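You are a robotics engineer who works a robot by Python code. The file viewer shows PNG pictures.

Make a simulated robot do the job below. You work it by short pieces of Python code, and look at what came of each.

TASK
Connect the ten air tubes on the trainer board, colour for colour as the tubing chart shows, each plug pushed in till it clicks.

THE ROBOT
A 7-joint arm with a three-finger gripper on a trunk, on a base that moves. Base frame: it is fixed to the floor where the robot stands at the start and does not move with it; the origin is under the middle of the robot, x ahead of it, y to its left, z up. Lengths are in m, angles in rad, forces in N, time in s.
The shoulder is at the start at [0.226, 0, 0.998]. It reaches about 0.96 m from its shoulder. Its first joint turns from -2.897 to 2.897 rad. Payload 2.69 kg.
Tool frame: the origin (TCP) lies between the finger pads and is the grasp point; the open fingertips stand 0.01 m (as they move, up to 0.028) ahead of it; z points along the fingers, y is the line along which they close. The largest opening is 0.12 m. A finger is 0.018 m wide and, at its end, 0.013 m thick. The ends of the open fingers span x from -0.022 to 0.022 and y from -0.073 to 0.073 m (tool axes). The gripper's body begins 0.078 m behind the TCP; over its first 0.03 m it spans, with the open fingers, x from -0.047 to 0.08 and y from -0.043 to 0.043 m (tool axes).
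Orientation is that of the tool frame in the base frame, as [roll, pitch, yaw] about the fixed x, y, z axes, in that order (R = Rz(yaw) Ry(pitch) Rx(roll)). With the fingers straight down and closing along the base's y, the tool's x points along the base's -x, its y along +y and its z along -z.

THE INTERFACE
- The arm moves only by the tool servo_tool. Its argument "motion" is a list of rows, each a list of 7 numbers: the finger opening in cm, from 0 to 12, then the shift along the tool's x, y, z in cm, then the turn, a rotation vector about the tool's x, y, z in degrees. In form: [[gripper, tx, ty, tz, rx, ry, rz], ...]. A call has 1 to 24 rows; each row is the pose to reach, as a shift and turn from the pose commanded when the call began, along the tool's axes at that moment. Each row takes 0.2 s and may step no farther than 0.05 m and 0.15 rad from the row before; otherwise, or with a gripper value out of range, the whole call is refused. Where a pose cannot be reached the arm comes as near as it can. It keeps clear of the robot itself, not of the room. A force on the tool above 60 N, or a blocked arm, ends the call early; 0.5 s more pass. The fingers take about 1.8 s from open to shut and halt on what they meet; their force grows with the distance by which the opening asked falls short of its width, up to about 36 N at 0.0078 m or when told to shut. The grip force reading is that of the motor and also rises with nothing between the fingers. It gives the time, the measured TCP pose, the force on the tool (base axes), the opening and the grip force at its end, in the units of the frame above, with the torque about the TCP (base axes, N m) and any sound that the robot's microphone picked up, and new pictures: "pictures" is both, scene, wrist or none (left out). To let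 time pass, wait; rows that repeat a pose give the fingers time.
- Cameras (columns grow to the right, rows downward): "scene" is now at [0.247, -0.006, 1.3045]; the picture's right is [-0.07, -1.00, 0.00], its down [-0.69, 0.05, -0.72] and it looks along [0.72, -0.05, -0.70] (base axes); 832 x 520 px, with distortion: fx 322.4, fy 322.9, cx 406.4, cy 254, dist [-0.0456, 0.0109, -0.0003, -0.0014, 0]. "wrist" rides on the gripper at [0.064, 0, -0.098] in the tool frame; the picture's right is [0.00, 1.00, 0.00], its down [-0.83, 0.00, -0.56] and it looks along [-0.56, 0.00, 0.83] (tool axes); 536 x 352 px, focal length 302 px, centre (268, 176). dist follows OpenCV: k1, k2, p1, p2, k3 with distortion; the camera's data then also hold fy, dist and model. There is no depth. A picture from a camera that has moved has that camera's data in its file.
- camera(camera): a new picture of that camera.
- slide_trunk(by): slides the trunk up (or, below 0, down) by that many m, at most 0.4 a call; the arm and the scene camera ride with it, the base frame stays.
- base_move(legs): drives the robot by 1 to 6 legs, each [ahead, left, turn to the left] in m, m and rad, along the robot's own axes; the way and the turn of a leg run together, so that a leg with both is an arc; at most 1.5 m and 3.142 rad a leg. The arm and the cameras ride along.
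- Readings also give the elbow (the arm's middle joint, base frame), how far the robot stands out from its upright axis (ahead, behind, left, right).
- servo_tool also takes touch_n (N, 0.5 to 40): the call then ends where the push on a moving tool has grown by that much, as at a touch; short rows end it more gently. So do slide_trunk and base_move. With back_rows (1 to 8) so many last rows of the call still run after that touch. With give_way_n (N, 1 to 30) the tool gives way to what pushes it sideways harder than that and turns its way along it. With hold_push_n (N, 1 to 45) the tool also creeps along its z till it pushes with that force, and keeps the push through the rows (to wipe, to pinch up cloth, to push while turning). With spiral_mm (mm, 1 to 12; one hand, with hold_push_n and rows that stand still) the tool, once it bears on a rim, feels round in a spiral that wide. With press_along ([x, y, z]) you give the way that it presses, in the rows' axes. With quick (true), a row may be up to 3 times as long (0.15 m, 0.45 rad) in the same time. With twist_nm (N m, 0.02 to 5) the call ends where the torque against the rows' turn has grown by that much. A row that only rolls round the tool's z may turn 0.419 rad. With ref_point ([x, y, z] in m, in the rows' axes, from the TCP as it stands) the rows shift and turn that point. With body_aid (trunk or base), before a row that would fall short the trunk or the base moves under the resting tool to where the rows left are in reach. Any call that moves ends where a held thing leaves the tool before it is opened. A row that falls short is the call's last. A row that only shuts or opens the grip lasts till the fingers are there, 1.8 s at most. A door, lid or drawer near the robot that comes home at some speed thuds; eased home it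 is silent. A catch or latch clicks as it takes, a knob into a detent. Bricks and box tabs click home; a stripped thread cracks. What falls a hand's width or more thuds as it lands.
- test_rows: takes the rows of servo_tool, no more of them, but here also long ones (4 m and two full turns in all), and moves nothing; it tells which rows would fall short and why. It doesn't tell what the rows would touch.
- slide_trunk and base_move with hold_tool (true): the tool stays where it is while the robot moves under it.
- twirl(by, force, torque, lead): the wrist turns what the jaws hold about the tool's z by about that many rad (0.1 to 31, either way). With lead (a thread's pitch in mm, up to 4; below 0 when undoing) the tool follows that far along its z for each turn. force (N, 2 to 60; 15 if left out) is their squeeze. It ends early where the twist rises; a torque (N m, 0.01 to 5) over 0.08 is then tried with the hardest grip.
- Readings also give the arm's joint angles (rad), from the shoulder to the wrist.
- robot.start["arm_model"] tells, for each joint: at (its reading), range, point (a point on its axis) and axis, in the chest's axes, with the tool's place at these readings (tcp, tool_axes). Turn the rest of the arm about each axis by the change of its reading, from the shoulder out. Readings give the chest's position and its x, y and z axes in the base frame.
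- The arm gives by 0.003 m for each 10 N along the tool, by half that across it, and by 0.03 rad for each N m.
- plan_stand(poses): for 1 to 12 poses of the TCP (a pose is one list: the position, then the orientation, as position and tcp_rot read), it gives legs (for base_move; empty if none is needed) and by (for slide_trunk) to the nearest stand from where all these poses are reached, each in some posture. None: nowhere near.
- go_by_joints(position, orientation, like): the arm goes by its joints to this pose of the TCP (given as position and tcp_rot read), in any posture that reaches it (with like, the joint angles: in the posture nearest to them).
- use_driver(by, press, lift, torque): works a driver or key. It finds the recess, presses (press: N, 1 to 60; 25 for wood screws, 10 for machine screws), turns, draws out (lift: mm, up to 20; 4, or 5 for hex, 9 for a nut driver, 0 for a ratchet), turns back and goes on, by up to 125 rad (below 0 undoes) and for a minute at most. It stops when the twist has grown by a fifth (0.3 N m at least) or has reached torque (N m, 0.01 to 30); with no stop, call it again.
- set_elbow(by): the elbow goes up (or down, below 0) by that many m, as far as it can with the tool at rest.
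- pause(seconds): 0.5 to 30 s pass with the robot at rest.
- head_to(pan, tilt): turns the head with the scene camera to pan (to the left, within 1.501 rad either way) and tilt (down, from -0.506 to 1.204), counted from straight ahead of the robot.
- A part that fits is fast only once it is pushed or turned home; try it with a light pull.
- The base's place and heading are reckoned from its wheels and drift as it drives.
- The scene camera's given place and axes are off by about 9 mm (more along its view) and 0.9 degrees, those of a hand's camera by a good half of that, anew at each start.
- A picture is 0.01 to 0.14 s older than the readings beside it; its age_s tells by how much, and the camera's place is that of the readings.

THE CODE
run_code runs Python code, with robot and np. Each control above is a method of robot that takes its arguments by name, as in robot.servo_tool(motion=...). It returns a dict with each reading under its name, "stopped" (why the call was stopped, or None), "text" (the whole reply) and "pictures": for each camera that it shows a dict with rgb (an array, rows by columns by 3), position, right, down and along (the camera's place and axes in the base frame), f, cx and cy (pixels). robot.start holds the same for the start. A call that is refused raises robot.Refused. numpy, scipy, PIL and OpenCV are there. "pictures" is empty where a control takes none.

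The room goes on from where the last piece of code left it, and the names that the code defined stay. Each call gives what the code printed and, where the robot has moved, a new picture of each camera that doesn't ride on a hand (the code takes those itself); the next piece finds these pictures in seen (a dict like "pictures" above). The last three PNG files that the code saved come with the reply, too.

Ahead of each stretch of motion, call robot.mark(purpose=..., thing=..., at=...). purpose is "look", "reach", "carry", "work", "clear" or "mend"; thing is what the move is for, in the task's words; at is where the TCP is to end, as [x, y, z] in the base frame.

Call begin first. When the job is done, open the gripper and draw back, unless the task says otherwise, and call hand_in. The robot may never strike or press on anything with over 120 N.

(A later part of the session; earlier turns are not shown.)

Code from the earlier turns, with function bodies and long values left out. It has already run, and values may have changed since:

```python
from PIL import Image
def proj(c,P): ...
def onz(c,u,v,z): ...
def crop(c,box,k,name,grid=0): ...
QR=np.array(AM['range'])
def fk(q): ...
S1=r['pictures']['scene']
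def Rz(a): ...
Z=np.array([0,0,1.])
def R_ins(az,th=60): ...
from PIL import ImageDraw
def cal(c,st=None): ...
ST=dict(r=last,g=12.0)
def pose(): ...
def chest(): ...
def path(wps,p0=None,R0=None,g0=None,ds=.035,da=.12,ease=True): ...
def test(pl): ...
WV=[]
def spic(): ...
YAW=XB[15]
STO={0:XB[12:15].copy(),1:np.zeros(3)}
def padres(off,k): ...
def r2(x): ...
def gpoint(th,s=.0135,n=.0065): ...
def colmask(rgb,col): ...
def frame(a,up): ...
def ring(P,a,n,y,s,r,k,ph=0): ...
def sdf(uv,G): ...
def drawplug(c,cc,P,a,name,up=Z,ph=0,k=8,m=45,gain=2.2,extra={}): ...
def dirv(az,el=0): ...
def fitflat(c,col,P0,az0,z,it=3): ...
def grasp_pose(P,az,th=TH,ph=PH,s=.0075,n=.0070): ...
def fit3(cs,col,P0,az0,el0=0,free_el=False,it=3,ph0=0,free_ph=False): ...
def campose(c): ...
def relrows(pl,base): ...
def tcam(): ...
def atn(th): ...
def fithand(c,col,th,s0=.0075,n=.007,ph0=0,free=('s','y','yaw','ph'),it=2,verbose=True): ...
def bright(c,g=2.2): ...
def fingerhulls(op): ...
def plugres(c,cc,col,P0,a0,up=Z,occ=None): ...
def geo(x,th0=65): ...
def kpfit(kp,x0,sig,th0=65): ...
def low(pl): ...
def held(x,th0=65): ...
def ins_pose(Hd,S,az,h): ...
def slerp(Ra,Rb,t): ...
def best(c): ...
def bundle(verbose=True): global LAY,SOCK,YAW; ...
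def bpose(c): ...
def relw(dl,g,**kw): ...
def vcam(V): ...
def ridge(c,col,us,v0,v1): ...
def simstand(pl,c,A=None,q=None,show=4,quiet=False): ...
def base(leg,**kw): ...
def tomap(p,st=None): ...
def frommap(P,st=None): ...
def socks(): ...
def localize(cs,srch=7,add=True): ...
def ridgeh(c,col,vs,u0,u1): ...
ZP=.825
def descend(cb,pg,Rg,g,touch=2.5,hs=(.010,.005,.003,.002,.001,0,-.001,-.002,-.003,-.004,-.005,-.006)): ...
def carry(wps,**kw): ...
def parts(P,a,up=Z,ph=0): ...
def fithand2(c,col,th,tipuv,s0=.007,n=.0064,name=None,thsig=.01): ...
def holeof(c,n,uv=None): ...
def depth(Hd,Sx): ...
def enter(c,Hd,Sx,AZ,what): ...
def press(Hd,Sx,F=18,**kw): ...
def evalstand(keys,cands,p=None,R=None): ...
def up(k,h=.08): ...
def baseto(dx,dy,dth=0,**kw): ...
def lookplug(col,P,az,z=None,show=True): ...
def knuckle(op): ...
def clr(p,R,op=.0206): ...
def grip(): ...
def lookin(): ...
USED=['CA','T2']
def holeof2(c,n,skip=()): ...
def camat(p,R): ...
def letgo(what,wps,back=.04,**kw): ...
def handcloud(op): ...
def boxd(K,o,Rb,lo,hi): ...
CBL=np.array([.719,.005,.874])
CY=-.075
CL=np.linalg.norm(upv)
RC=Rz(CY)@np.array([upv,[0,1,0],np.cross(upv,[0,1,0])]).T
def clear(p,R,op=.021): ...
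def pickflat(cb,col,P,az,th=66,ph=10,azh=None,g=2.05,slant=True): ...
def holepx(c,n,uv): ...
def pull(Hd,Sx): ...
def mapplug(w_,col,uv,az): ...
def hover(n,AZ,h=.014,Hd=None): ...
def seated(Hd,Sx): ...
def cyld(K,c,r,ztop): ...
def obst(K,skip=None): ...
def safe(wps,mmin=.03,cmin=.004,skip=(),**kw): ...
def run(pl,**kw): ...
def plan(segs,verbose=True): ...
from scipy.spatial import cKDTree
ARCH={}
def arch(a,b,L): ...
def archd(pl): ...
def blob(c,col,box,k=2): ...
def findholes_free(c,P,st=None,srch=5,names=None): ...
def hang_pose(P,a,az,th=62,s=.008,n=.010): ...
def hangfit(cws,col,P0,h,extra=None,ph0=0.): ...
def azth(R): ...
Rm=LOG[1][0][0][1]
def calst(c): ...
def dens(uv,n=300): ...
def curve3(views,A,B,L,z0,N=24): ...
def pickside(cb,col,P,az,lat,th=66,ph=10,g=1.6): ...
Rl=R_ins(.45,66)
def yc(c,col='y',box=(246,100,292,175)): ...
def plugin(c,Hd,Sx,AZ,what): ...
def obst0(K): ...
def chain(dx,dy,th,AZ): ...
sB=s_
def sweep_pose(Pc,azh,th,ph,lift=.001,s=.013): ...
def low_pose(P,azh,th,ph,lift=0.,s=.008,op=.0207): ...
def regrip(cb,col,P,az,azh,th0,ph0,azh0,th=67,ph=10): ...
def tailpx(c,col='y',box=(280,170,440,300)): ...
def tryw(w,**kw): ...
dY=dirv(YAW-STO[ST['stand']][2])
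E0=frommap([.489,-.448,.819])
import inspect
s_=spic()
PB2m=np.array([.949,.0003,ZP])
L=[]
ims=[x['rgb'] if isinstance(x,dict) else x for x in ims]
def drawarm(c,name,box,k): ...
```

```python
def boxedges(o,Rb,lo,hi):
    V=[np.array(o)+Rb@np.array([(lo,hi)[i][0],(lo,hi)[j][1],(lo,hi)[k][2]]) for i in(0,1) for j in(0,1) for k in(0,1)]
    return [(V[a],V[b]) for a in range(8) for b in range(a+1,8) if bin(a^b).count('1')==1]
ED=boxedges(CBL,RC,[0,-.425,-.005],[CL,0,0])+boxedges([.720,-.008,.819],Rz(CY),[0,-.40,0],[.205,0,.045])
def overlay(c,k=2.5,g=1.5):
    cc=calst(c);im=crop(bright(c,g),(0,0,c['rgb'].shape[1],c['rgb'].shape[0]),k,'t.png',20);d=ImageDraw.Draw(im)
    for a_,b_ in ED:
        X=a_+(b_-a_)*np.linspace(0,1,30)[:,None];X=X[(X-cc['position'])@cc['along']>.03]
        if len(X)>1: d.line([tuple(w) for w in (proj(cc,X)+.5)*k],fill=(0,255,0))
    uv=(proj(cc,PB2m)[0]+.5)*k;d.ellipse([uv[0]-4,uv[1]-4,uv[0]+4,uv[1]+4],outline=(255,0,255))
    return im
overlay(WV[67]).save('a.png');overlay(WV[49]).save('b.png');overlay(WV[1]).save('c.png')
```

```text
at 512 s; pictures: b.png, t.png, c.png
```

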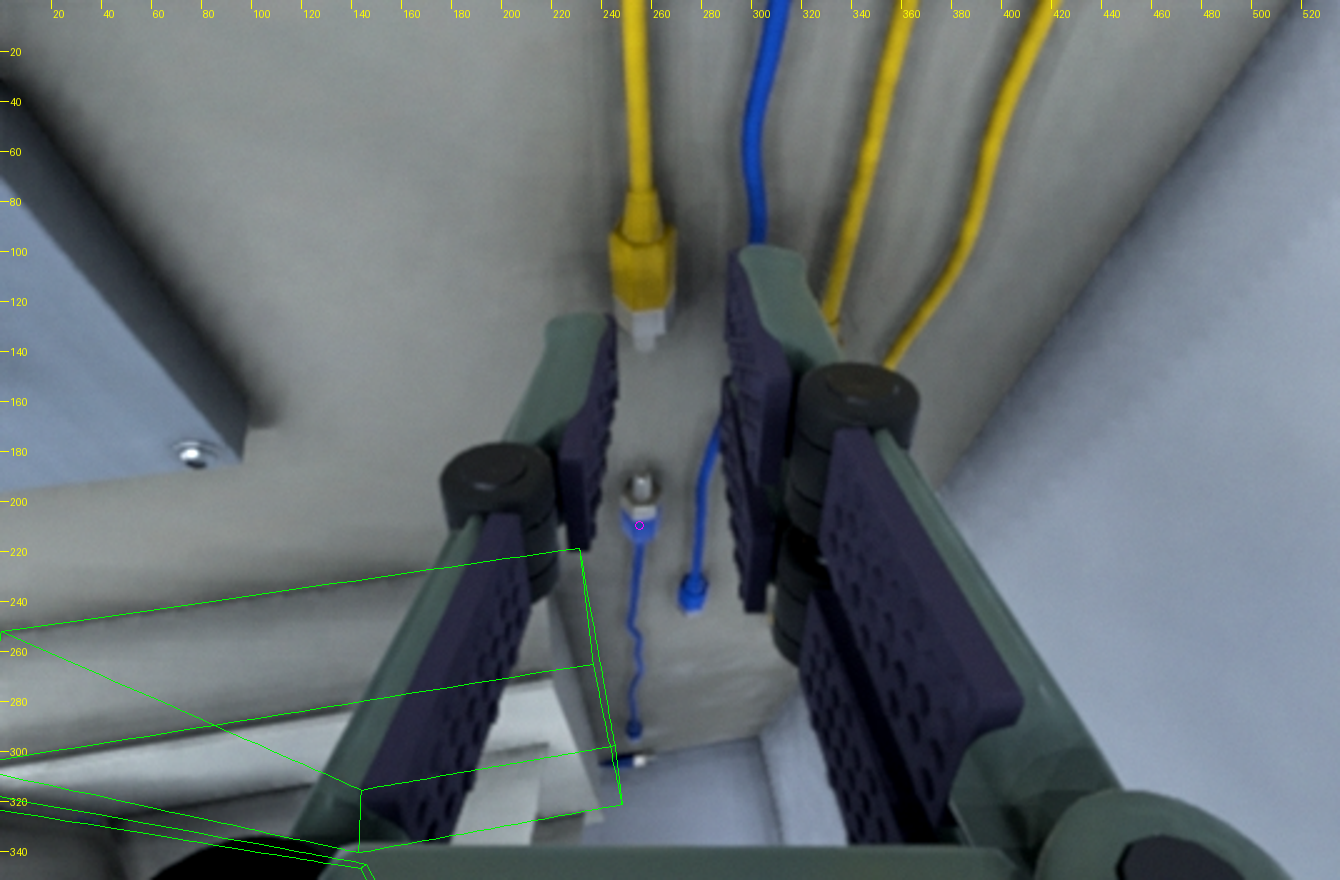

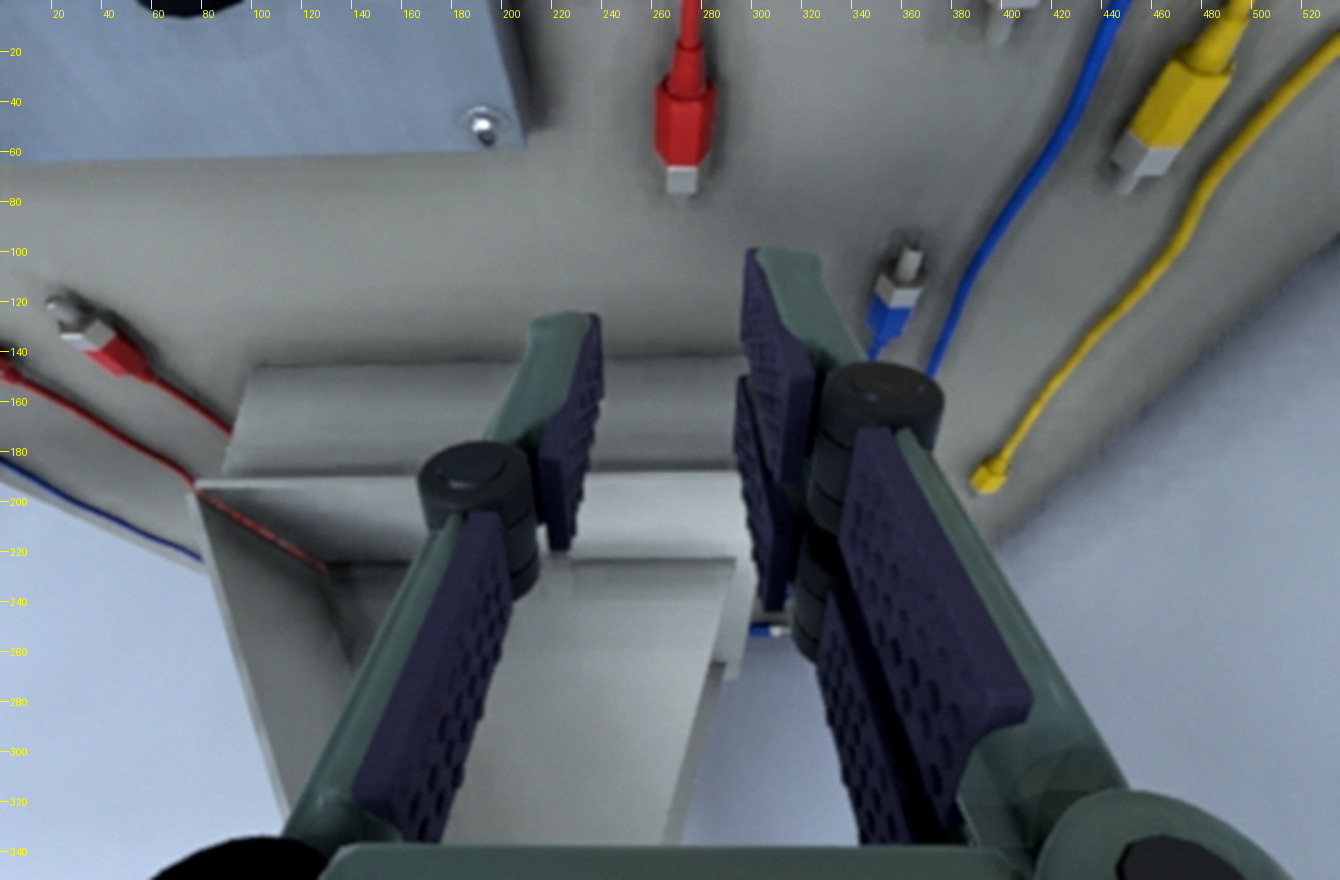

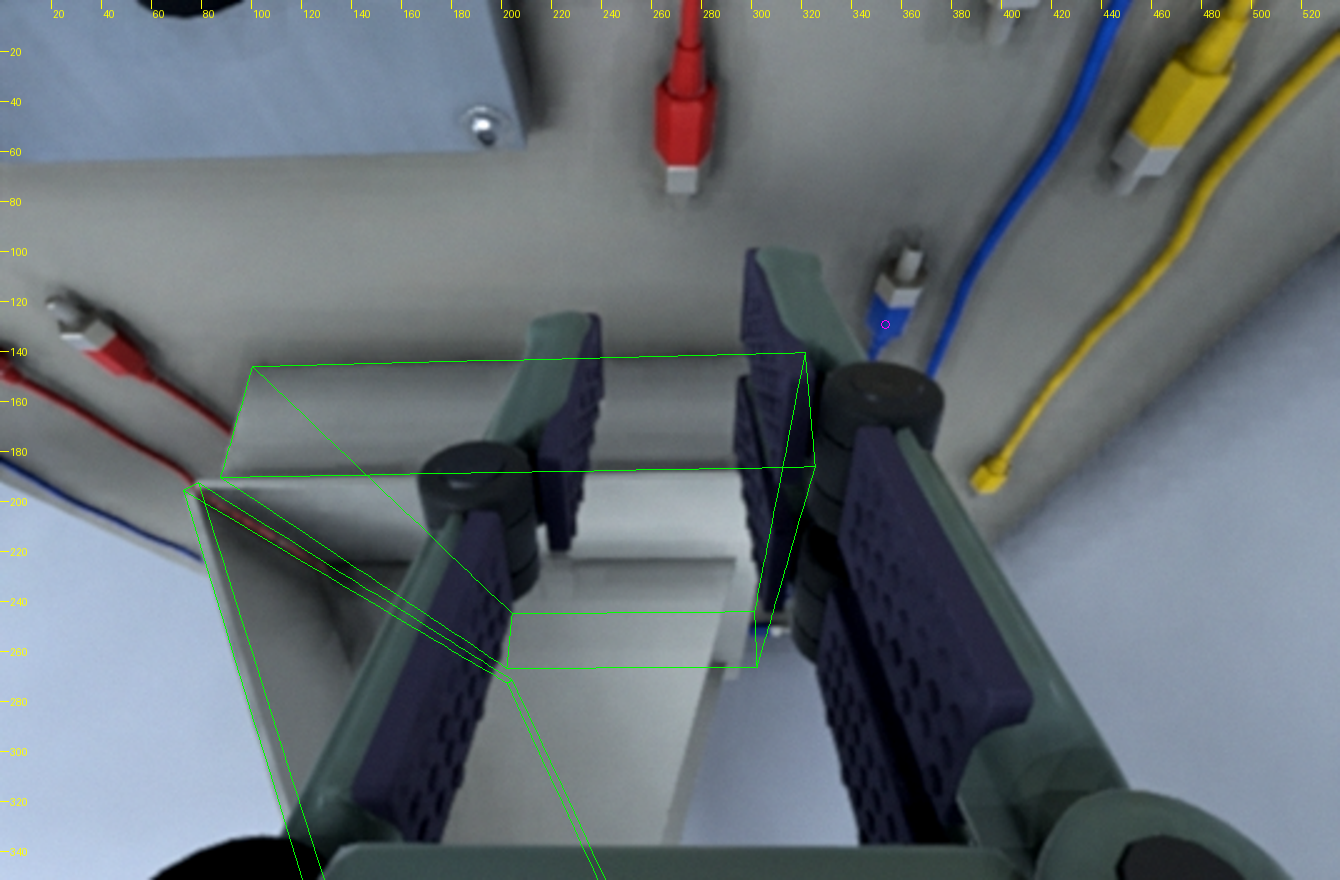

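```python
st=STO[13]
def tm(K): return (np.array(K)-[.7,.35,0])@Rz(STO[ST['stand']][2]).T+[.7,.35,0]+np.r_[STO[ST['stand']][:2],0]
LOOPS=np.array([[x,y,z] for x in np.arange(.62,.79,.02) for y in np.arange(.16,.61,.02) for z in(.96,)]+[[.745,y,1.0] for y in np.arange(.17,.36,.02)])
AR=np.vstack(list(ARCH.values()));TA_=cKDTree(AR);TL_=cKDTree(LOOPS)
def armclear(q,c0,A0):
    J=fk(q)[2]@A0.T+c0
    S=[(J[1]+(J[3]-J[1])*t,.06) for t in(0,.25,.5,.75)]+[(J[3],.082)]+[(J[4]+(J[5]-J[4])*t,.046) for t in np.linspace(-.15,.9,12)]+[(J[5],.058)]
    K=tm([s[0] for s in S]);rad=np.array([s[1] for s in S])
    return dict(chart=(boxd(K,CBL,RC,[0,-.425,-.005],[CL,0,0])-rad).min(),wall=((np.array([1.096,.247,0])-K)@dirv(YAW)-rad).min(),arch=(TA_.query(K)[0]-rad).min(),loops=(TL_.query(K)[0]-rad).min()),J
def plan2(segs,q=None,p=None,R=None,c0=None,pr=True):
    if p is None: p,R=pose()
    A0=chest()[1];c0=chest()[0].copy() if c0 is None else c0.copy();q=np.array(ST['r']['joint angles']) if q is None else q;out=[]
    for sg in segs:
        if sg[0]=='base': d=np.array(list(sg[1:])+[0]*(4-len(sg)),float);ts=np.linspace(0,1,9)[1:];pl=[(p+d*t,R,2) for t in ts];cs=[c0+d*t for t in ts];Qs=[q]*8;E=0;c0=c0+d
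        else:
            pl=path([(w[0],w[1],2) for w in sg[1]],p,R,2,ds=.04,da=.13);m,E,Qs=simstand(pl,c0,A0,q,quiet=True);cs=[c0]*len(pl)
        p,R=pl[-1][:2];q=Qs[-1];ac=[armclear(qq,cc,A0) for qq,cc in zip(Qs,cs)]
        am={k:round(float(min(a[0][k] for a in ac)),3) for k in ac[0][0]};Kh=np.vstack([p_+handcloud(.02)@R_.T for p_,R_,g in pl]);hm={k:round(float(v),3) for k,v in obst(Kh).items()};hm['arch']=round(float(TA_.query(tm(Kh))[0].min()),3)
        Qs=np.array(Qs);mg=np.minimum(Qs-QR[:,0],QR[:,1]-Qs).min(0);out.append((mg.min(),E,am,hm))
        if pr: print(' ',sg[0],'m',mg.min().round(2),'j',mg.argmin()+1,'E',round(E,4),'q',q.round(2),'elb',ac[-1][1][3].round(2),'hand',{k:v for k,v in hm.items() if v<.025},'arm',{k:v for k,v in am.items() if v<.08})
    return out,q,p,R,c0
PB2=frommap(PB2m);azB2=1.495-st[2]
ST['skip']=['Y']
p,R=pose();hh=R[:,2]*[1,1,0];hh/=np.linalg.norm(hh)
print(chest()[0],fk(np.array(ST['r']['joint angles']))[2][1]@chest()[1].T+chest()[0])
for th_,ph_ in[(95,2),(100,3)]:
  pg,Rg=low_pose(PB2,azB2,th_,ph_,s=.023);print(th_,pg,clear(pg,Rg))
  for dx,dy in[(.40,.40),(.38,.30),(.42,.46),(.33,.25)]:
    print('base',dx,dy)
    Rh=slerp(R,Rg,.5);H_=np.array([.93,.17,1.12])-[dx,dy,0]
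    plan2([('arm',[(p-hh*.04+Z*.022,R),((.62,.35,1.05),slerp(R,Rh,.3)),(H_,Rh)]),('base',dx,dy),('arm',[((.955,.08,1.0),slerp(Rh,Rg,.8)),(pg+[0,.02,.06],Rg),(pg,Rg)])])
```

```text
[-0.0517  0.0448  0.9914] [0.048  0.0371 0.9914]
95 [ 0.9448 -0.0124  0.8478] {'chart': 0.0475, 'foot': 0.0025, 'wall': 0.0529, 'side': 0.4317, 'plate': 0.088, 'gauge': 0.1964, 'button': 0.3, 'blocks': 0.1156, 'sock': 0.1963, 'plugs': 0.192, 'table': -0.0007}
base 0.4 0.4
  arm m 0.19 j 6 E 0.0 q [ 1.32  1.88 -0.95  1.68 -1.6   1.73  1.16] elb [ 0.13 -0.29  1.12] hand {'blocks': 0.016, 'plugs': 0.023, 'arch': 0.005} arm {'loops': 0.062}
  base m 0.28 j 6 E 0 q [ 1.32  1.88 -0.95  1.68 -1.6   1.73  1.16] elb [0.53 0.11 1.12] hand {} arm {}
  arm m 0.17 j 6 E 0.0 q [ 1.11  1.72 -1.55  0.96 -1.55  1.69  1.43] elb [0.61 0.12 1.04] hand {'foot': 0.002, 'table': -0.001} arm {'chart': 0.004, 'wall': 0.057, 'loops': 0.007}
base 0.38 0.3
  arm m 0.17 j 6 E 0.0 q [ 1.15  1.92 -0.97  1.74 -1.61  1.79  1.39] elb [ 0.19 -0.26  1.13] hand {'blocks': 0.015, 'plugs': 0.023, 'arch': 0.005} arm {'loops': 0.062}
  base m 0.22 j 6 E 0 q [ 1.15  1.92 -0.97  1.74 -1.61  1.79  1.39] elb [0.57 0.04 1.13] hand {} arm {}
  arm m 0.15 j 6 E 0.0 q [ 1.11  1.74 -1.56  1.23 -1.5   1.69  1.71] elb [0.59 0.02 1.05] hand {'foot': 0.002, 'table': -0.001} arm {'chart': -0.028, 'wall': 0.057, 'loops': 0.051}
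base 0.42 0.46
  arm m 0.2 j 6 E 0.0 q [ 1.41  1.85 -0.95  1.62 -1.59  1.7   1.02] elb [ 0.1  -0.3   1.11] hand {'blocks': 0.015, 'plugs': 0.023, 'arch': 0.005} arm {'loops': 0.062}
  base m 0.31 j 6 E 0 q [ 1.41  1.85 -0.95  1.62 -1.59  1.7   1.02] elb [0.52 0.16 1.11] hand {} arm {}
  arm m 0.18 j 6 E 0.0 q [ 1.09  1.7  -1.55  0.74 -1.59  1.69  1.23] elb [0.64 0.18 1.04] hand {'foot': 0.002, 'table': -0.001} arm {'chart': 0.023, 'wall': 0.057, 'arch': 0.056, 'loops': -0.002}
base 0.33 0.25
  arm m 0.19 j 6 E 0.0 q [ 0.95  1.95 -1.04  1.62 -1.67  1.79  1.43] elb [ 0.24 -0.23  1.14] hand {'blocks': 0.015, 'plugs': 0.023, 'arch': 0.004} arm {'loops': 0.061}
  base m 0.21 j 6 E 0 q [ 0.95  1.95 -1.04  1.62 -1.67  1.79  1.43] elb [0.57 0.02 1.14] hand {} arm {}
  arm m 0.13 j 6 E 0.0 q [ 0.94  1.73 -1.55  1.12 -1.52  1.71  1.76] elb [0.59 0.   1.05] hand {'foot': 0.002, 'table': -0.001} arm {'chart': -0.034, 'wall': 0.057, 'loops': 0.07}
100 [ 0.9452 -0.0102  0.8491] {'chart': 0.0567, 'foot': 0.0025, 'wall': 0.0492, 'side': 0.4426, 'plate': 0.086, 'gauge': 0.194, 'button': 0.2989, 'blocks': 0.1105, 'sock': 0.1888, 'plugs': 0.1834, 'table': -0.0007}
base 0.4 0.4
  arm m 0.18 j 6 E 0.0 q [ 1.32  1.89 -0.96  1.7  -1.64  1.73  1.17] elb [ 0.13 -0.29  1.12] hand {'blocks': 0.016, 'plugs': 0.023, 'arch': 0.005} arm {'loops': 0.062}
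  base m 0.28 j 2 E 0 q [ 1.32  1.89 -0.96  1.7  -1.64  1.73  1.17] elb [0.53 0.11 1.12] hand {} arm {}
  arm m 0.17 j 6 E 0.0 q [ 1.12  1.73 -1.58  1.03 -1.61  1.68  1.48] elb [0.61 0.12 1.05] hand {'foot': 0.002, 'table': -0.001} arm {'chart': 0.019, 'wall': 0.053, 'loops': 0.012}
base 0.38 0.3
  arm m 0.16 j 6 E 0.0 q [ 1.15  1.94 -0.98  1.76 -1.64  1.79  1.39] elb [ 0.19 -0.26  1.14] hand {'blocks': 0.015, 'plugs': 0.023, 'arch': 0.005} arm {'loops': 0.062}
  base m 0.22 j 6 E 0 q [ 1.15  1.94 -0.98  1.76 -1.64  1.79  1.39] elb [0.57 0.04 1.14] hand {} arm {}
  arm m 0.14 j 6 E 0.0 q [ 1.09  1.76 -1.58  1.27 -1.55  1.7   1.75] elb [0.6  0.03 1.06] hand {'foot': 0.002, 'table': -0.001} arm {'chart': -0.014, 'wall': 0.053, 'loops': 0.051}
base 0.42 0.46
  arm m 0.19 j 6 E 0.0 q [ 1.42  1.86 -0.96  1.65 -1.63  1.69  1.03] elb [ 0.1  -0.3   1.11] hand {'blocks': 0.015, 'plugs': 0.023, 'arch': 0.005} arm {'loops': 0.062}
  base m 0.31 j 2 E 0 q [ 1.42  1.86 -0.96  1.65 -1.63  1.69  1.03] elb [0.52 0.16 1.11] hand {} arm {}
  arm m 0.19 j 6 E 0.0 q [ 1.11  1.71 -1.57  0.85 -1.65  1.67  1.3 ] elb [0.63 0.18 1.04] hand {'foot': 0.002, 'table': -0.001} arm {'chart': 0.038, 'wall': 0.053, 'arch': 0.065, 'loops': 0.001}
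base 0.33 0.25
  arm m 0.18 j 6 E 0.0 q [ 0.95  1.97 -1.06  1.63 -1.7   1.8   1.44] elb [ 0.24 -0.23  1.15] hand {'blocks': 0.015, 'plugs': 0.023, 'arch': 0.004} arm {'loops': 0.061}
  base m 0.2 j 2 E 0 q [ 0.95  1.97 -1.06  1.63 -1.7   1.8   1.44] elb [0.57 0.02 1.15] hand {} arm {}
  arm m 0.11 j 6 E 0.0 q [ 0.92  1.75 -1.59  1.14 -1.56  1.72  1.79] elb [0.6  0.01 1.05] hand {'foot': 0.002, 'table': -0.001} arm {'chart': -0.021, 'wall': 0.053, 'loops': 0.068}
at 512 s; pictures: none, as the robot has not moved
```

```python
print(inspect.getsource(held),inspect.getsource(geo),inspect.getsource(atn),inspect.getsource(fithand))
cs_=cal(spic());print([onz(cs_,u,v,0).round(2) for u,v in[(0,519),(0,450),(0,380),(200,519)]])
TH2=97
HB=held(dict(s=.023,y=0,yaw=0,ph=0,n=.004,th=np.radians(TH2)),TH2);print(HB['tip'])
pg,Rg=low_pose(PB2,azB2,TH2,2.5,s=.023)
p,R=pose();ST['skip']=['Y']
for dx,dy,dz in[(.42,.46,.04),(.40,.44,.04),(.39,.45,.04),(.41,.42,.04)]:
    print('base',dx,dy)
    Rh=R_ins(-.9,32);H_=np.array([.93,.20,1.10])-[dx,dy,dz]
    o,q1,p1_,R1_,c1=plan2([('arm',[(p-hh*.04+Z*.022,R),((.62,.38,1.04),slerp(R,Rh,.2)),((.55,.1,1.06),slerp(R,Rh,.6)),(H_,Rh)]),('base',0,0,dz),('base',dx,dy),('arm',[((.955,.10,.99),slerp(Rh,Rg,.8)),(pg+[0,.02,.06],Rg),(pg,Rg)]),
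      ('arm',[(pg+[.003,.02,.05],Rg),((.96,.12,1.0),slerp(Rg,Rh,.4)),((.95,.13,1.11),slerp(Rg,Rh,.8)),((.90,.07,1.14),R_ins(-.9,45))])])
```

```text
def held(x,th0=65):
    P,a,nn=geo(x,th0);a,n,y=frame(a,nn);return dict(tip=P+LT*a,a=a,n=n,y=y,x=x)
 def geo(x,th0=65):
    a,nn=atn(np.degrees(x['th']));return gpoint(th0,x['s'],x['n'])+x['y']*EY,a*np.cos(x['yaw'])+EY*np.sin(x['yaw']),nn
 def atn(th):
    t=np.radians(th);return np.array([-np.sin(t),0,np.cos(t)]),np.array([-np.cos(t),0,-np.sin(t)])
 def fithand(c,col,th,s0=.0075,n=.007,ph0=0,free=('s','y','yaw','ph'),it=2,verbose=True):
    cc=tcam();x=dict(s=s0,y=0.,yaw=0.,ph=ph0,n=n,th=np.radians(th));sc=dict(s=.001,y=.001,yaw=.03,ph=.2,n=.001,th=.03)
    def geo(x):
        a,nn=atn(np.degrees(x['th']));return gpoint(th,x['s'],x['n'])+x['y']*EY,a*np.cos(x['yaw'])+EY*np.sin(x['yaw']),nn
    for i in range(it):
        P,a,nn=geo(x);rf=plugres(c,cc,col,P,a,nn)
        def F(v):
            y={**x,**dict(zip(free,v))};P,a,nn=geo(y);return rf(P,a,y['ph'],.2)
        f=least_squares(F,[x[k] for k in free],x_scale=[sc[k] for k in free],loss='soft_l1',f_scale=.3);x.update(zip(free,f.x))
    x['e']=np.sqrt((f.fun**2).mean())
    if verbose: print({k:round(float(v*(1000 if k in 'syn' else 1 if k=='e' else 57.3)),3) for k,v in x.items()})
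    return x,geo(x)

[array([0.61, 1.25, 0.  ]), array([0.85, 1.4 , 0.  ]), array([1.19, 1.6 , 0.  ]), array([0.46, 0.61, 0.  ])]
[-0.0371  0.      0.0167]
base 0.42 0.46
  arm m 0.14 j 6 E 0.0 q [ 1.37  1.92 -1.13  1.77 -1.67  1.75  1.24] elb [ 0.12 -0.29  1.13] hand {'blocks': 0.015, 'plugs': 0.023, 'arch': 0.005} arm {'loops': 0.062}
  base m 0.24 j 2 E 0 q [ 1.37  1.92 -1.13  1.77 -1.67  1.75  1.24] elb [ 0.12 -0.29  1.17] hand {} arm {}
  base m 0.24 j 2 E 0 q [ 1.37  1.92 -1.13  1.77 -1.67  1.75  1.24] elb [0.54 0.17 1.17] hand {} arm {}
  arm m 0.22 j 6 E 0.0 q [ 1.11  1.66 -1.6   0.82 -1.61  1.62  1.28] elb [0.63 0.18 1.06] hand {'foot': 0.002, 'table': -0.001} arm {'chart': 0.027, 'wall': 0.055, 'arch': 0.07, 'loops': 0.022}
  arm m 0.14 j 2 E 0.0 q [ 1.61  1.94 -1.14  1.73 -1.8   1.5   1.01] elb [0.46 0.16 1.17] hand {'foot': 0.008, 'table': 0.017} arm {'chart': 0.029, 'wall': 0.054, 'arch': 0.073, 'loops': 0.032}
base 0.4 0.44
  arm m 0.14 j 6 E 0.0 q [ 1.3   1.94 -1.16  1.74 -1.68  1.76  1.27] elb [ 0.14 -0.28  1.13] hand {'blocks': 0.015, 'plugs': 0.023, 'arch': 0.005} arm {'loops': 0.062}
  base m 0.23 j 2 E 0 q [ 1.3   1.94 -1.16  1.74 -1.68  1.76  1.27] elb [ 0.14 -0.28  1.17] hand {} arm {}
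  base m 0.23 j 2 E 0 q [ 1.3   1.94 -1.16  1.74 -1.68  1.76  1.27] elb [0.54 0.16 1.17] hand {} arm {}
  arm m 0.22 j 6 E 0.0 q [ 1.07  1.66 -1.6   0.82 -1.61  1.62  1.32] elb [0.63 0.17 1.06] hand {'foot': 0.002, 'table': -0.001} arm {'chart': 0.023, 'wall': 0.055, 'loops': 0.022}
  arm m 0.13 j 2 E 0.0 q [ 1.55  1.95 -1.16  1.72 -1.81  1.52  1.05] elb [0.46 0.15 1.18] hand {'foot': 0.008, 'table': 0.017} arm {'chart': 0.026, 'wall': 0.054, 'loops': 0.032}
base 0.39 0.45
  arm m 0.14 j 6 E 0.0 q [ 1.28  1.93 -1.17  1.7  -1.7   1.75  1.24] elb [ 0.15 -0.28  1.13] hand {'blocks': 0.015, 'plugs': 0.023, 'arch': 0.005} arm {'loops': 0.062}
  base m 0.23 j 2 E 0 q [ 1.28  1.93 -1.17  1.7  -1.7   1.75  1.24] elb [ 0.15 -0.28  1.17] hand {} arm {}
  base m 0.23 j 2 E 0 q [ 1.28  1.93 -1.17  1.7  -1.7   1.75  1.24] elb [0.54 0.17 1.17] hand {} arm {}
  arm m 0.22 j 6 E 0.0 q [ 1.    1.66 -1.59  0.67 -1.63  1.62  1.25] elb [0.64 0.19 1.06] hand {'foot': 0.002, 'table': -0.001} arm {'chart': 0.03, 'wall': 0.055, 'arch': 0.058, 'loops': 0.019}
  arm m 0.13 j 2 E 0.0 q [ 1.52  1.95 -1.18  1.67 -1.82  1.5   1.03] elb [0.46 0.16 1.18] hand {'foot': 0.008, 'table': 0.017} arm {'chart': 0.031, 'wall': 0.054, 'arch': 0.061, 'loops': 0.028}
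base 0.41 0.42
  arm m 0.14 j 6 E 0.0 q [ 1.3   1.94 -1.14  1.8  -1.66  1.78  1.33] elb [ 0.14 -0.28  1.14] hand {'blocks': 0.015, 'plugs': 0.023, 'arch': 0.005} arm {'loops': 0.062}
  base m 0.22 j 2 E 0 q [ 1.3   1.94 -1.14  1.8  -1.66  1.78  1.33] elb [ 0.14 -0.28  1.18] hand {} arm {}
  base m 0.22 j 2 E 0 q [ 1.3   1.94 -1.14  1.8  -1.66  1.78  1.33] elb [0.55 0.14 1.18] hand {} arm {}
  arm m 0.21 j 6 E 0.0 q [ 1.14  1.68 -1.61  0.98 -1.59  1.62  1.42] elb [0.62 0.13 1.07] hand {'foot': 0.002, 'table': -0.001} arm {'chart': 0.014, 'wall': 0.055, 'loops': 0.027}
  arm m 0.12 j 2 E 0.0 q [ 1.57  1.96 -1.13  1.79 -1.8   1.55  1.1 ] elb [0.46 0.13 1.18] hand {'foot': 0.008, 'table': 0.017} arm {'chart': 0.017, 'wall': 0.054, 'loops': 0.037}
at 512 s; pictures: none, as the robot has not moved
```

```python
pts=np.array([[x,y,0] for x in(-.3,0,.25,.5) for y in(.5,.8)])
def isc(v): return isinstance(v,dict) and 'rgb' in v and 'dist' in v
cands={k:v for k,v in list(globals().items()) if isc(v)}
for k,v in list(globals().items()):
    if isinstance(v,(list,tuple)):
        for i,e in enumerate(v):
            if isc(e): cands[f'{k}[{i}]']=e
cands['start']=robot.start['pictures']['scene'] if 'scene' in robot.start.get('pictures',{}) else s_
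for k,v in cands.items():
    v2=dict(v);v2.update({kk:np.array(v[kk]) for kk in('position','right','down','along')})
    uv=proj(v2,pts);ok_=((pts-v2['position'])@v2['along']>0)&(uv[:,0]>0)&(uv[:,0]<832)&(uv[:,1]>0)&(uv[:,1]<520)
    if ok_.sum()>1: print(k,v2['position'].round(2),v2['along'].round(2),ok_.astype(int))
# last stand
c1_=c1.copy()
dx,dy,dz=.40,.455,.04
Rh=R_ins(-.9,32);H_=np.array([.93,.20,1.10])-[dx,dy,dz];Rc=R_ins(-.9,45)
o,q1,p1_,R1_,c1=plan2([('arm',[(p-hh*.04+Z*.022,R),((.62,.38,1.04),slerp(R,Rh,.2)),((.55,.1,1.06),slerp(R,Rh,.6)),(H_,Rh)]),('base',0,0,dz),('base',dx,dy),('arm',[((.955,.10,.99),slerp(Rh,Rg,.8)),(pg+[0,.02,.06],Rg),(pg,Rg)]),
      ('arm',[(pg+[.003,.02,.05],Rg),((.96,.12,1.0),slerp(Rg,Rh,.4)),((.95,.13,1.11),slerp(Rg,Rh,.8)),((.90,.07,1.14),Rc)])],pr=False)
ST['skip']=['A','L1']
for bx,by in[(-.45,.03),(-.50,.03)]:
  for AZ_ in(-.35,YAW):
    pa,Ra=ins_pose(HB,socks()['A'],AZ_,.014)
    print('back',bx,by,'AZ',AZ_)
    o,q2,p2_,R2_,c2=plan2([('base',bx,by),('arm',[((.45,.28,1.13),slerp(Rc,Ra,.3)),((.48,.43,1.03),slerp(Rc,Ra,.65)),((.57,.45,.96),Ra),(pa,Ra),(pa-Z*.026,Ra)])],q1,p1_,R1_,c1)
  for yh in(.40,.50):
    for AZh in(-.5,-.3,-.1):
      ph_,Rh_=hang_pose(np.array([.545,yh,.70]),-Z,AZh,62,n=.012);h=dirv(AZh)
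      print('   hang',yh,AZh,end='');plan2([('arm',[(p2_+[-.05,0,.02],R2_),((.48,yh+.01,.86),slerp(R2_,Rh_,.5)),(ph_-h*.04+Z*.035,Rh_),(ph_,Rh_)])],q2,p2_,R2_,c2)
```

```text
S0 [ 0.25 -0.01  1.3 ] [ 0.72 -0.05 -0.7 ] [0 0 0 0 0 0 1 1]
S1 [0.21 0.06 1.29] [ 0.36  0.46 -0.81] [1 1 1 1 1 1 1 1]
S2 [0.26 0.33 1.29] [ 0.39  0.43 -0.81] [0 1 1 1 1 1 1 1]
cs [0.07 0.02 1.3 ] [ 0.74 -0.17 -0.64] [0 0 0 0 0 0 1 1]
s_ [0.07 0.02 1.3 ] [ 0.75 -0.17 -0.64] [0 0 0 0 0 0 1 1]
sA [0.07 0.   1.3 ] [ 0.75 -0.17 -0.64] [0 0 0 0 0 0 1 1]
cm [0.08 0.08 1.31] [ 0.75 -0.17 -0.64] [0 0 0 0 0 0 1 1]
s2 [0.07 0.09 1.31] [ 0.75 -0.17 -0.64] [0 0 0 0 0 0 1 1]
cs_ [0.08 0.01 1.31] [ 0.74 -0.18 -0.64] [0 0 0 0 0 0 1 1]
start [ 0.25 -0.01  1.3 ] [ 0.72 -0.05 -0.7 ] [0 0 0 0 0 0 1 1]
back -0.45 0.03 AZ -0.35
  base m 0.22 j 2 E 0 q [ 1.55  1.95 -1.17  1.69 -1.81  1.5   1.02] elb [0.01 0.19 1.18] hand {} arm {}
  arm m 0.0 j 2 E 0.0959 q [ 0.35  2.12 -2.57  2.01 -2.86  1.59  2.71] elb [0.3  0.41 1.19] hand {'plate': 0.017, 'blocks': 0.012, 'sock': 0.013, 'plugs': 0.013} arm {}
back -0.45 0.03 AZ -0.09360035125643065
  base m 0.22 j 2 E 0 q [ 1.55  1.95 -1.17  1.69 -1.81  1.5   1.02] elb [0.01 0.19 1.18] hand {} arm {}
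  arm m 0.0 j 2 E 0.2114 q [ 0.41  2.16 -2.57  2.1  -2.86  1.49  2.86] elb [0.29 0.39 1.21] hand {'blocks': 0.012, 'sock': 0.013, 'plugs': 0.014} arm {}
   hang 0.4 -0.5  arm m 0.0 j 2 E 0.1675 q [ 0.65  1.84 -2.48  2.14 -2.86  1.39  2.51] elb [0.28 0.3  1.1 ] hand {'sock': 0.02, 'plugs': 0.015} arm {}
   hang 0.4 -0.3  arm m 0.0 j 2 E 0.1883 q [ 0.64  1.93 -2.57  2.19 -2.86  1.24  2.59] elb [0.27 0.31 1.13] hand {'sock': 0.02, 'plugs': 0.015} arm {}
   hang 0.4 -0.1  arm m 0.0 j 2 E 0.2214 q [ 1.38  1.32 -2.1   2.21 -2.86  0.96  1.52] elb [0.07 0.18 0.93] hand {'sock': 0.02, 'plugs': 0.015} arm {}
   hang 0.5 -0.5  arm m 0.0 j 2 E 0.1612 q [ 0.51  1.71 -2.33  2.11 -2.76  1.59  2.42] elb [0.31 0.35 1.06] hand {'sock': 0.02, 'plugs': 0.015} arm {}
   hang 0.5 -0.3  arm m 0.0 j 2 E 0.168 q [ 0.41  1.9  -2.56  2.18 -2.86  1.39  2.6 ] elb [0.32 0.38 1.12] hand {'blocks': 0.024, 'sock': 0.019, 'plugs': 0.014} arm {}
   hang 0.5 -0.1  arm m 0.0 j 2 E 0.1786 q [ 0.48  1.94 -2.57  2.23 -2.86  1.26  2.6 ] elb [0.3  0.35 1.13] hand {'blocks': 0.024, 'sock': 0.019, 'plugs': 0.014} arm {}
back -0.5 0.03 AZ -0.35
  base m 0.22 j 2 E 0 q [ 1.55  1.95 -1.17  1.69 -1.81  1.5   1.02] elb [-0.04  0.19  1.18] hand {} arm {}
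  arm m 0.0 j 2 E 0.0695 q [ 0.32  2.07 -2.57  1.84 -2.86  1.48  2.68] elb [0.26 0.41 1.18] hand {'plate': 0.017, 'blocks': 0.012, 'sock': 0.013, 'plugs': 0.013} arm {}
back -0.5 0.03 AZ -0.09360035125643065
  base m 0.22 j 2 E 0 q [ 1.55  1.95 -1.17  1.69 -1.81  1.5   1.02] elb [-0.04  0.19  1.18] hand {} arm {}
  arm m 0.0 j 2 E 0.2006 q [ 0.38  2.13 -2.57  1.93 -2.86  1.37  2.86] elb [0.25 0.4  1.2 ] hand {'blocks': 0.012, 'sock': 0.013, 'plugs': 0.014} arm {}
   hang 0.4 -0.5  arm m 0.0 j 2 E 0.1524 q [ 0.68  1.77 -2.38  1.99 -2.85  1.31  2.36] elb [0.23 0.29 1.08] hand {'sock': 0.02, 'plugs': 0.015} arm {}
   hang 0.4 -0.3  arm m 0.0 j 2 E 0.1758 q [ 0.6   1.93 -2.57  2.04 -2.86  1.13  2.57] elb [0.23 0.32 1.13] hand {'sock': 0.02, 'plugs': 0.015} arm {}
   hang 0.4 -0.1  arm m 0.0 j 2 E 0.2168 q [ 1.49  0.71 -1.75  2.04 -2.86  0.9   0.7 ] elb [-0.02  0.29  0.75] hand {'sock': 0.02, 'plugs': 0.015} arm {}
   hang 0.5 -0.5  arm m 0.0 j 2 E 0.1465 q [ 0.49  1.69 -2.29  1.96 -2.74  1.49  2.34] elb [0.27 0.35 1.05] hand {'sock': 0.02, 'plugs': 0.015} arm {}
   hang 0.5 -0.3  arm m 0.0 j 2 E 0.1536 q [ 0.47  1.83 -2.45  2.04 -2.86  1.29  2.45] elb [0.26 0.35 1.1 ] hand {'blocks': 0.024, 'sock': 0.019, 'plugs': 0.014} arm {}
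   hang 0.5 -0.1  arm m 0.0 j 2 E 0.1639 q [ 0.46  1.93 -2.57  2.08 -2.86  1.13  2.57] elb [0.26 0.36 1.13] hand {'blocks': 0.024, 'sock': 0.019, 'plugs': 0.014} arm {}
at 512 s; pictures: none, as the robot has not moved
```

```python
v=S1;v2=dict(v);im=crop(bright(v,1.2),(0,0,832,520),1.6,'a.png',40);d=ImageDraw.Draw(im)
tt=np.linspace(0,6.28,40)
for cx,cy in[(.22,.51),(-.2,.5)]:
    d.line([tuple(w) for w in (proj(v2,np.c_[cx+.306*np.cos(tt),cy+.306*np.sin(tt),0*tt])+.5)*1.6],fill=(255,0,255))
im.save('a.png')
for bx,by,bz in[(-.45,.03,-.25),(-.45,.03,-.33),(-.50,.03,-.33),(-.45,.03,-.40)]:
  for AZ_ in(-.25,YAW,.1):
    pa,Ra=ins_pose(HB,socks()['A'],AZ_,.014)
    print('back',bx,by,bz,'AZ',round(AZ_,2))
    Rm2=R_ins(-.5,62)
    o,q2,p2_,R2_,c2=plan2([('base',bx,by),('arm',[((.46,.3,1.2),slerp(Rc,Rm2,.6)),((.47,.44,1.06-bz),Rm2)]),('base',0,0,bz)],q1,p1_,R1_,c1,pr=False);print('   ',[round(x[0],2) for x in o],[round(x[1],3) for x in o],end='')
    o,q2,p2_,R2_,c2=plan2([('arm',[((.52,.45,1.0),slerp(Rm2,Ra,.6)),((.58,.45,.96),Ra),(pa,Ra),(pa-Z*.026,Ra)])],q2,p2_,R2_,c2)
```

```text
back -0.45 0.03 -0.25 AZ -0.25
    [np.float64(0.22), np.float64(0.0), np.float64(0.0)] [0, np.float64(0.0), 0]  arm m 0.0 j 2 E 0.0352 q [ 1.06  2.16 -1.67  2.1  -2.86  1.17  2.03] elb [0.16 0.26 0.98] hand {'plate': 0.022, 'blocks': 0.012, 'sock': 0.014, 'plugs': 0.014} arm {}
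back -0.45 0.03 -0.25 AZ -0.09
    [np.float64(0.22), np.float64(0.0), np.float64(0.0)] [0, np.float64(0.0), 0]  arm m 0.0 j 5 E 0.0553 q [ 1.09  1.48 -1.26  2.11 -2.86  1.03  1.28] elb [0.17 0.21 0.76] hand {'blocks': 0.012, 'sock': 0.013, 'plugs': 0.014} arm {}
back -0.45 0.03 -0.25 AZ 0.1
    [np.float64(0.22), np.float64(0.0), np.float64(0.0)] [0, np.float64(0.0), 0]  arm m 0.04 j 2 E 0.0 q [ 1.12  1.3  -1.14  2.07 -2.81  0.77  0.97] elb [0.16 0.21 0.7 ] hand {'plate': 0.019, 'blocks': 0.011, 'sock': 0.013, 'plugs': 0.013} arm {}
back -0.45 0.03 -0.33 AZ -0.25
    [np.float64(0.22), np.float64(0.0), np.float64(0.0)] [0, np.float64(0.001), 0]  arm m 0.0 j 5 E 0.0012 q [ 1.01  1.76 -1.22  2.02 -2.86  1.23  1.38] elb [0.19 0.23 0.78] hand {'plate': 0.022, 'blocks': 0.012, 'sock': 0.014, 'plugs': 0.014} arm {}
back -0.45 0.03 -0.33 AZ -0.09
    [np.float64(0.22), np.float64(0.0), np.float64(0.0)] [0, np.float64(0.001), 0]  arm m 0.03 j 2 E 0.0 q [ 1.03  1.56 -1.09  2.02 -2.82  1.06  1.14] elb [0.19 0.21 0.71] hand {'blocks': 0.012, 'sock': 0.013, 'plugs': 0.014} arm {}
back -0.45 0.03 -0.33 AZ 0.1
    [np.float64(0.22), np.float64(0.0), np.float64(0.0)] [0, np.float64(0.001), 0]  arm m 0.03 j 2 E 0.0 q [ 1.03  1.4  -0.96  1.99 -2.61  0.86  0.83] elb [0.18 0.22 0.66] hand {'plate': 0.019, 'blocks': 0.011, 'sock': 0.013, 'plugs': 0.013} arm {}
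back -0.5 0.03 -0.33 AZ -0.25
    [np.float64(0.22), np.float64(0.0), np.float64(0.0)] [0, np.float64(0.0), 0]  arm m 0.0 j 5 E 0.004 q [ 0.94  1.85 -1.33  1.85 -2.86  1.13  1.46] elb [0.16 0.25 0.81] hand {'plate': 0.022, 'blocks': 0.012, 'sock': 0.014, 'plugs': 0.014} arm {}
back -0.5 0.03 -0.33 AZ -0.09
    [np.float64(0.22), np.float64(0.0), np.float64(0.0)] [0, np.float64(0.0), 0]  arm m 0.01 j 5 E 0.0 q [ 0.93  1.57 -1.12  1.86 -2.85  0.98  1.13] elb [0.17 0.23 0.72] hand {'blocks': 0.012, 'sock': 0.013, 'plugs': 0.014} arm {}
back -0.5 0.03 -0.33 AZ 0.1
    [np.float64(0.22), np.float64(0.0), np.float64(0.0)] [0, np.float64(0.0), 0]  arm m 0.04 j 2 E 0.0 q [ 0.94  1.42 -0.98  1.83 -2.63  0.78  0.81] elb [0.16 0.23 0.67] hand {'plate': 0.019, 'blocks': 0.011, 'sock': 0.013, 'plugs': 0.013} arm {}
back -0.45 0.03 -0.4 AZ -0.25
    [np.float64(0.22), np.float64(0.0), np.float64(0.0)] [0, np.float64(0.043), 0]  arm m 0.0 j 2 E 0.0166 q [ 0.93  1.75 -1.04  1.9  -2.76  1.25  1.17] elb [0.21 0.24 0.71] hand {'plate': 0.022, 'blocks': 0.012, 'sock': 0.014, 'plugs': 0.014} arm {}
back -0.45 0.03 -0.4 AZ -0.09
    [np.float64(0.22), np.float64(0.0), np.float64(0.0)] [0, np.float64(0.043), 0]  arm m 0.0 j 2 E 0.0141 q [ 0.93  1.6  -0.93  1.91 -2.69  1.1   0.97] elb [0.21 0.23 0.66] hand {'blocks': 0.012, 'sock': 0.013, 'plugs': 0.014} arm {}
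back -0.45 0.03 -0.4 AZ 0.1
    [np.float64(0.22), np.float64(0.0), np.float64(0.0)] [0, np.float64(0.043), 0]  arm m 0.0 j 2 E 0.0148 q [ 0.92  1.46 -0.8   1.88 -2.49  0.95  0.69] elb [0.22 0.23 0.62] hand {'plate': 0.019, 'blocks': 0.011, 'sock': 0.013, 'plugs': 0.013} arm {}
at 512 s; pictures: a.png
```

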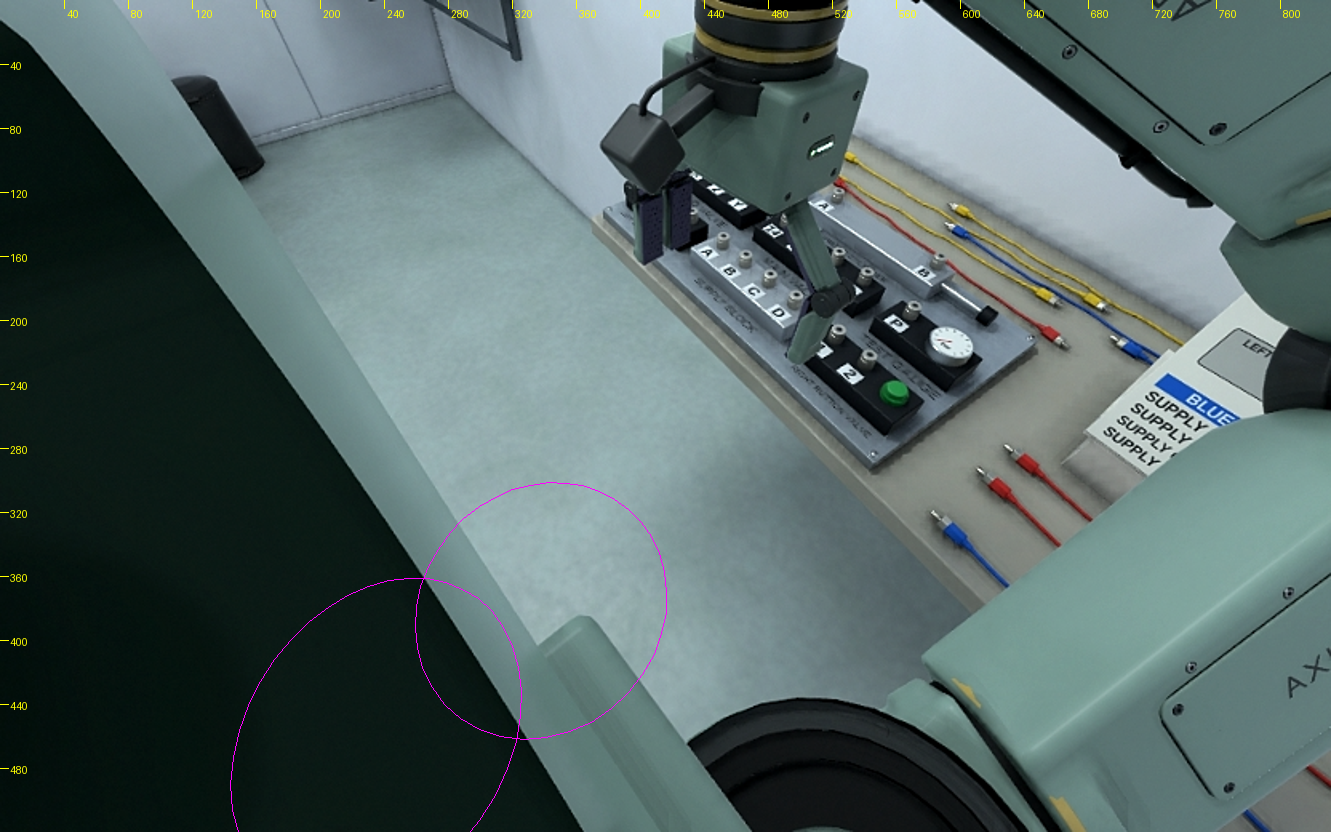

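```python
def simseq(wps,q,p,R,c0,c1=None):
    A0=chest()[1];pl=path([(w[0],w[1],2) for w in wps],p,R,2,ds=.04,da=.13);m,E,Qs=simstand(pl,c0,A0,q,quiet=True);Qs=np.array(Qs)
    mg=np.minimum(Qs-QR[:,0],QR[:,1]-Qs).min(0);return (round(float(mg.min()),2),int(mg.argmin())+1,round(float(E),3)),Qs[-1],pl[-1][0],pl[-1][1]
def simtrunk(q,p,R,c0,dz):
    A0=chest()[1];m=9;E=0
    for t in np.linspace(0,1,9)[1:]:
        m_,E_,Qs=simstand([(p,R,2)],c0+Z*dz*t,A0,q,quiet=True);q=Qs[-1];m=min(m,m_);E=max(E,E_)
    return (round(float(m),2),round(float(E),3)),q
H62=held(dict(s=.008,y=0,yaw=0,ph=0,n=.012,th=np.radians(62)),62)
for bx in(-.42,-.48):
 for bz in(-.27,-.34):
  for AZ_ in(.1,.3):
    c2=c1+[bx,.03,0];p2_=p1_+[bx,.03,0];pa,Ra=ins_pose(HB,socks()['A'],AZ_,.014);Rm2=R_ins(-.2,55)
    m1,q2,p2_,R2_=simseq([((.47,.28,1.10),slerp(Rc,Rm2,.6)),((.50,.41,1.0),Rm2)],q1,p2_,R1_,c2)
    m2,q2=simtrunk(q2,p2_,R2_,c2,bz);c2=c2+Z*bz
    m3,q3,p3,R3=simseq([((.56,.425,.97),slerp(Rm2,Ra,.7)),((.61,.43,.95),Ra),(pa,Ra),(pa-Z*.026,Ra)],q2,p2_,R2_,c2)
    ph_,Rh_=hang_pose(np.array([.545,.42,.70]),-Z,0,62,n=.012);h=dirv(0)
    m4,q4,p4,R4=simseq([(p3+[-.05,0,.02],R3),((.48,.42,.86),slerp(R3,Rh_,.5)),(ph_-h*.04+Z*.035,Rh_),(ph_,Rh_)],q3,p3,R3,c2)
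    pb,Rb=ins_pose(H62,socks()['L1'],0,.014)
    m5,q5,p5,R5=simseq([((.50,.45,.85),Rh_),((.55,.49,.98),Rb),(pb,Rb),(pb-Z*.026,Rb)],q4,p4,R4,c2)
    print(bx,bz,AZ_,m1,m2,m3,q3.round(2),m4,m5,q5.round(2))
```

```text
-0.42 -0.27 0.1 (0.12, 4, 0.0) (0.15, 0.0) (0.13, 5, 0.0) [ 1.15  1.3  -1.08  2.15 -2.73  0.83  0.92] (0.02, 4, 0.0) (0.1, 4, 0.0) [ 0.95  1.81 -1.05  1.9  -2.03  1.32  0.95]
-0.42 -0.27 0.3 (0.12, 4, 0.0) (0.15, 0.0) (0.2, 2, 0.0) [ 1.17  1.23 -1.01  2.07 -2.34  0.63  0.55] (0.02, 4, 0.0) (0.1, 4, 0.0) [ 0.95  1.8  -1.04  1.9  -2.04  1.33  0.95]
-0.42 -0.34 0.1 (0.12, 4, 0.0) (0.05, 0.0) (0.09, 2, 0.0) [ 1.1   1.45 -0.97  2.07 -2.58  0.88  0.9 ] (0.11, 4, 0.0) (0.13, 2, 0.0) [ 0.91  1.91 -0.96  1.75 -1.93  1.37  0.86]
-0.42 -0.34 0.3 (0.12, 4, 0.0) (0.05, 0.0) (0.09, 2, 0.0) [ 1.1   1.35 -0.89  1.99 -2.23  0.71  0.53] (0.11, 4, 0.0) (0.14, 2, 0.0) [ 0.9   1.91 -0.96  1.75 -1.93  1.37  0.86]
-0.48 -0.27 0.1 (0.23, 2, 0.0) (0.16, 0.0) (0.1, 5, 0.0) [ 1.02  1.32 -1.08  1.96 -2.76  0.76  0.89] (0.14, 5, 0.0) (0.27, 4, 0.0) [ 0.83  1.79 -1.09  1.7  -2.09  1.27  0.86]
-0.48 -0.27 0.3 (0.23, 2, 0.0) (0.16, 0.0) (0.2, 2, 0.0) [ 1.06  1.28 -1.03  1.87 -2.34  0.55  0.51] (0.18, 4, 0.0) (0.27, 4, 0.0) [ 0.82  1.78 -1.09  1.7  -2.09  1.28  0.85]
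-0.48 -0.34 0.1 (0.23, 2, 0.0) (0.05, 0.0) (0.09, 2, 0.0) [ 0.99  1.46 -0.99  1.88 -2.61  0.8   0.85] (0.26, 4, 0.0) (0.15, 2, 0.0) [ 0.77  1.89 -1.02  1.55 -2.    1.33  0.76]
-0.48 -0.34 0.3 (0.23, 2, 0.0) (0.05, 0.0) (0.1, 2, 0.0) [ 0.99  1.39 -0.91  1.79 -2.22  0.64  0.45] (0.26, 4, 0.0) (0.16, 2, 0.0) [ 0.77  1.88 -1.01  1.55 -2.    1.33  0.76]
at 512 s; pictures: none, as the robot has not moved
```

```python
p,R=pose();dx,dy,dz=.40,.455,.04
Rh=R_ins(-.9,32);H_=np.array([.93,.20,1.10])-[dx,dy,dz]
w=[((.645,.465,.99),slerp(R,Rh,.05),2.2),((.58,.33,1.06),slerp(R,Rh,.25),2.05),((.545,.07,1.065),slerp(R,Rh,.62),2.05),(H_,Rh,2.05)]
pl0=safe([(p-hh*.04+Z*.022,R,2.3)]+w,g0=2.3,skip=['Y'],ds=.042,da=.135);t=test(pl0)
if 'every row is in reach' in t['text']:
    pl=letgo('yellow plug in AND Y',w,skip=['Y'],ds=.042,da=.135)
    robot.mark(purpose='reach',thing='last blue tube (SUPPLY A - LEFT 1)',at=pg.tolist())
    run(pl);sA=spic();crop(sA,(10,120,400,340),3.8,'a.png',20)
```

```text
rows 24 margin 0.14 err 0.0 elb [ 0.14 -0.28  1.03] [0.4  0.12 1.14] q [ 1.31  1.93 -1.16  1.72 -1.69  1.75  1.24] 
   hand {'blocks': 0.0152, 'sock': 0.0306, 'plugs': 0.0225} arm {}
every row is in reach
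rows 24 margin 0.14 err 0.0 elb [ 0.14 -0.28  1.03] [0.4  0.12 1.14] q [ 1.31  1.93 -1.16  1.72 -1.69  1.75  1.24] 
   hand {'blocks': 0.0152, 'sock': 0.0306, 'plugs': 0.0225} arm {}
t 513.2 p [0.7465, 0.4853, 0.9063] F [0.1, 0.1, 0.6] M [0.02, 0.0, -0.01] open 0.0227 0.1 q [-0.25, 1.64, -1.59, 1.07, -2.48, 1.2, 1.3] elbow [0.3926, 0.1304, 1.0144] stop None
   >> joints allow a turn about the tool's z of: [1.92, -4.538]
t 518.5 p [0.5329, -0.2547, 1.0552] F [-0.2, 0.6, 1.6] M [0.0, -0.01, 0.0] open 0.0206 0.1 q [1.29, 1.89, -1.14, 1.71, -1.72, 1.78, 1.23] elbow [0.1478, -0.2894, 1.1166] stop None
   >> joints allow a turn about the tool's z of: [1.745, -4.189]
at 518 s; pictures: scene, a.png
```

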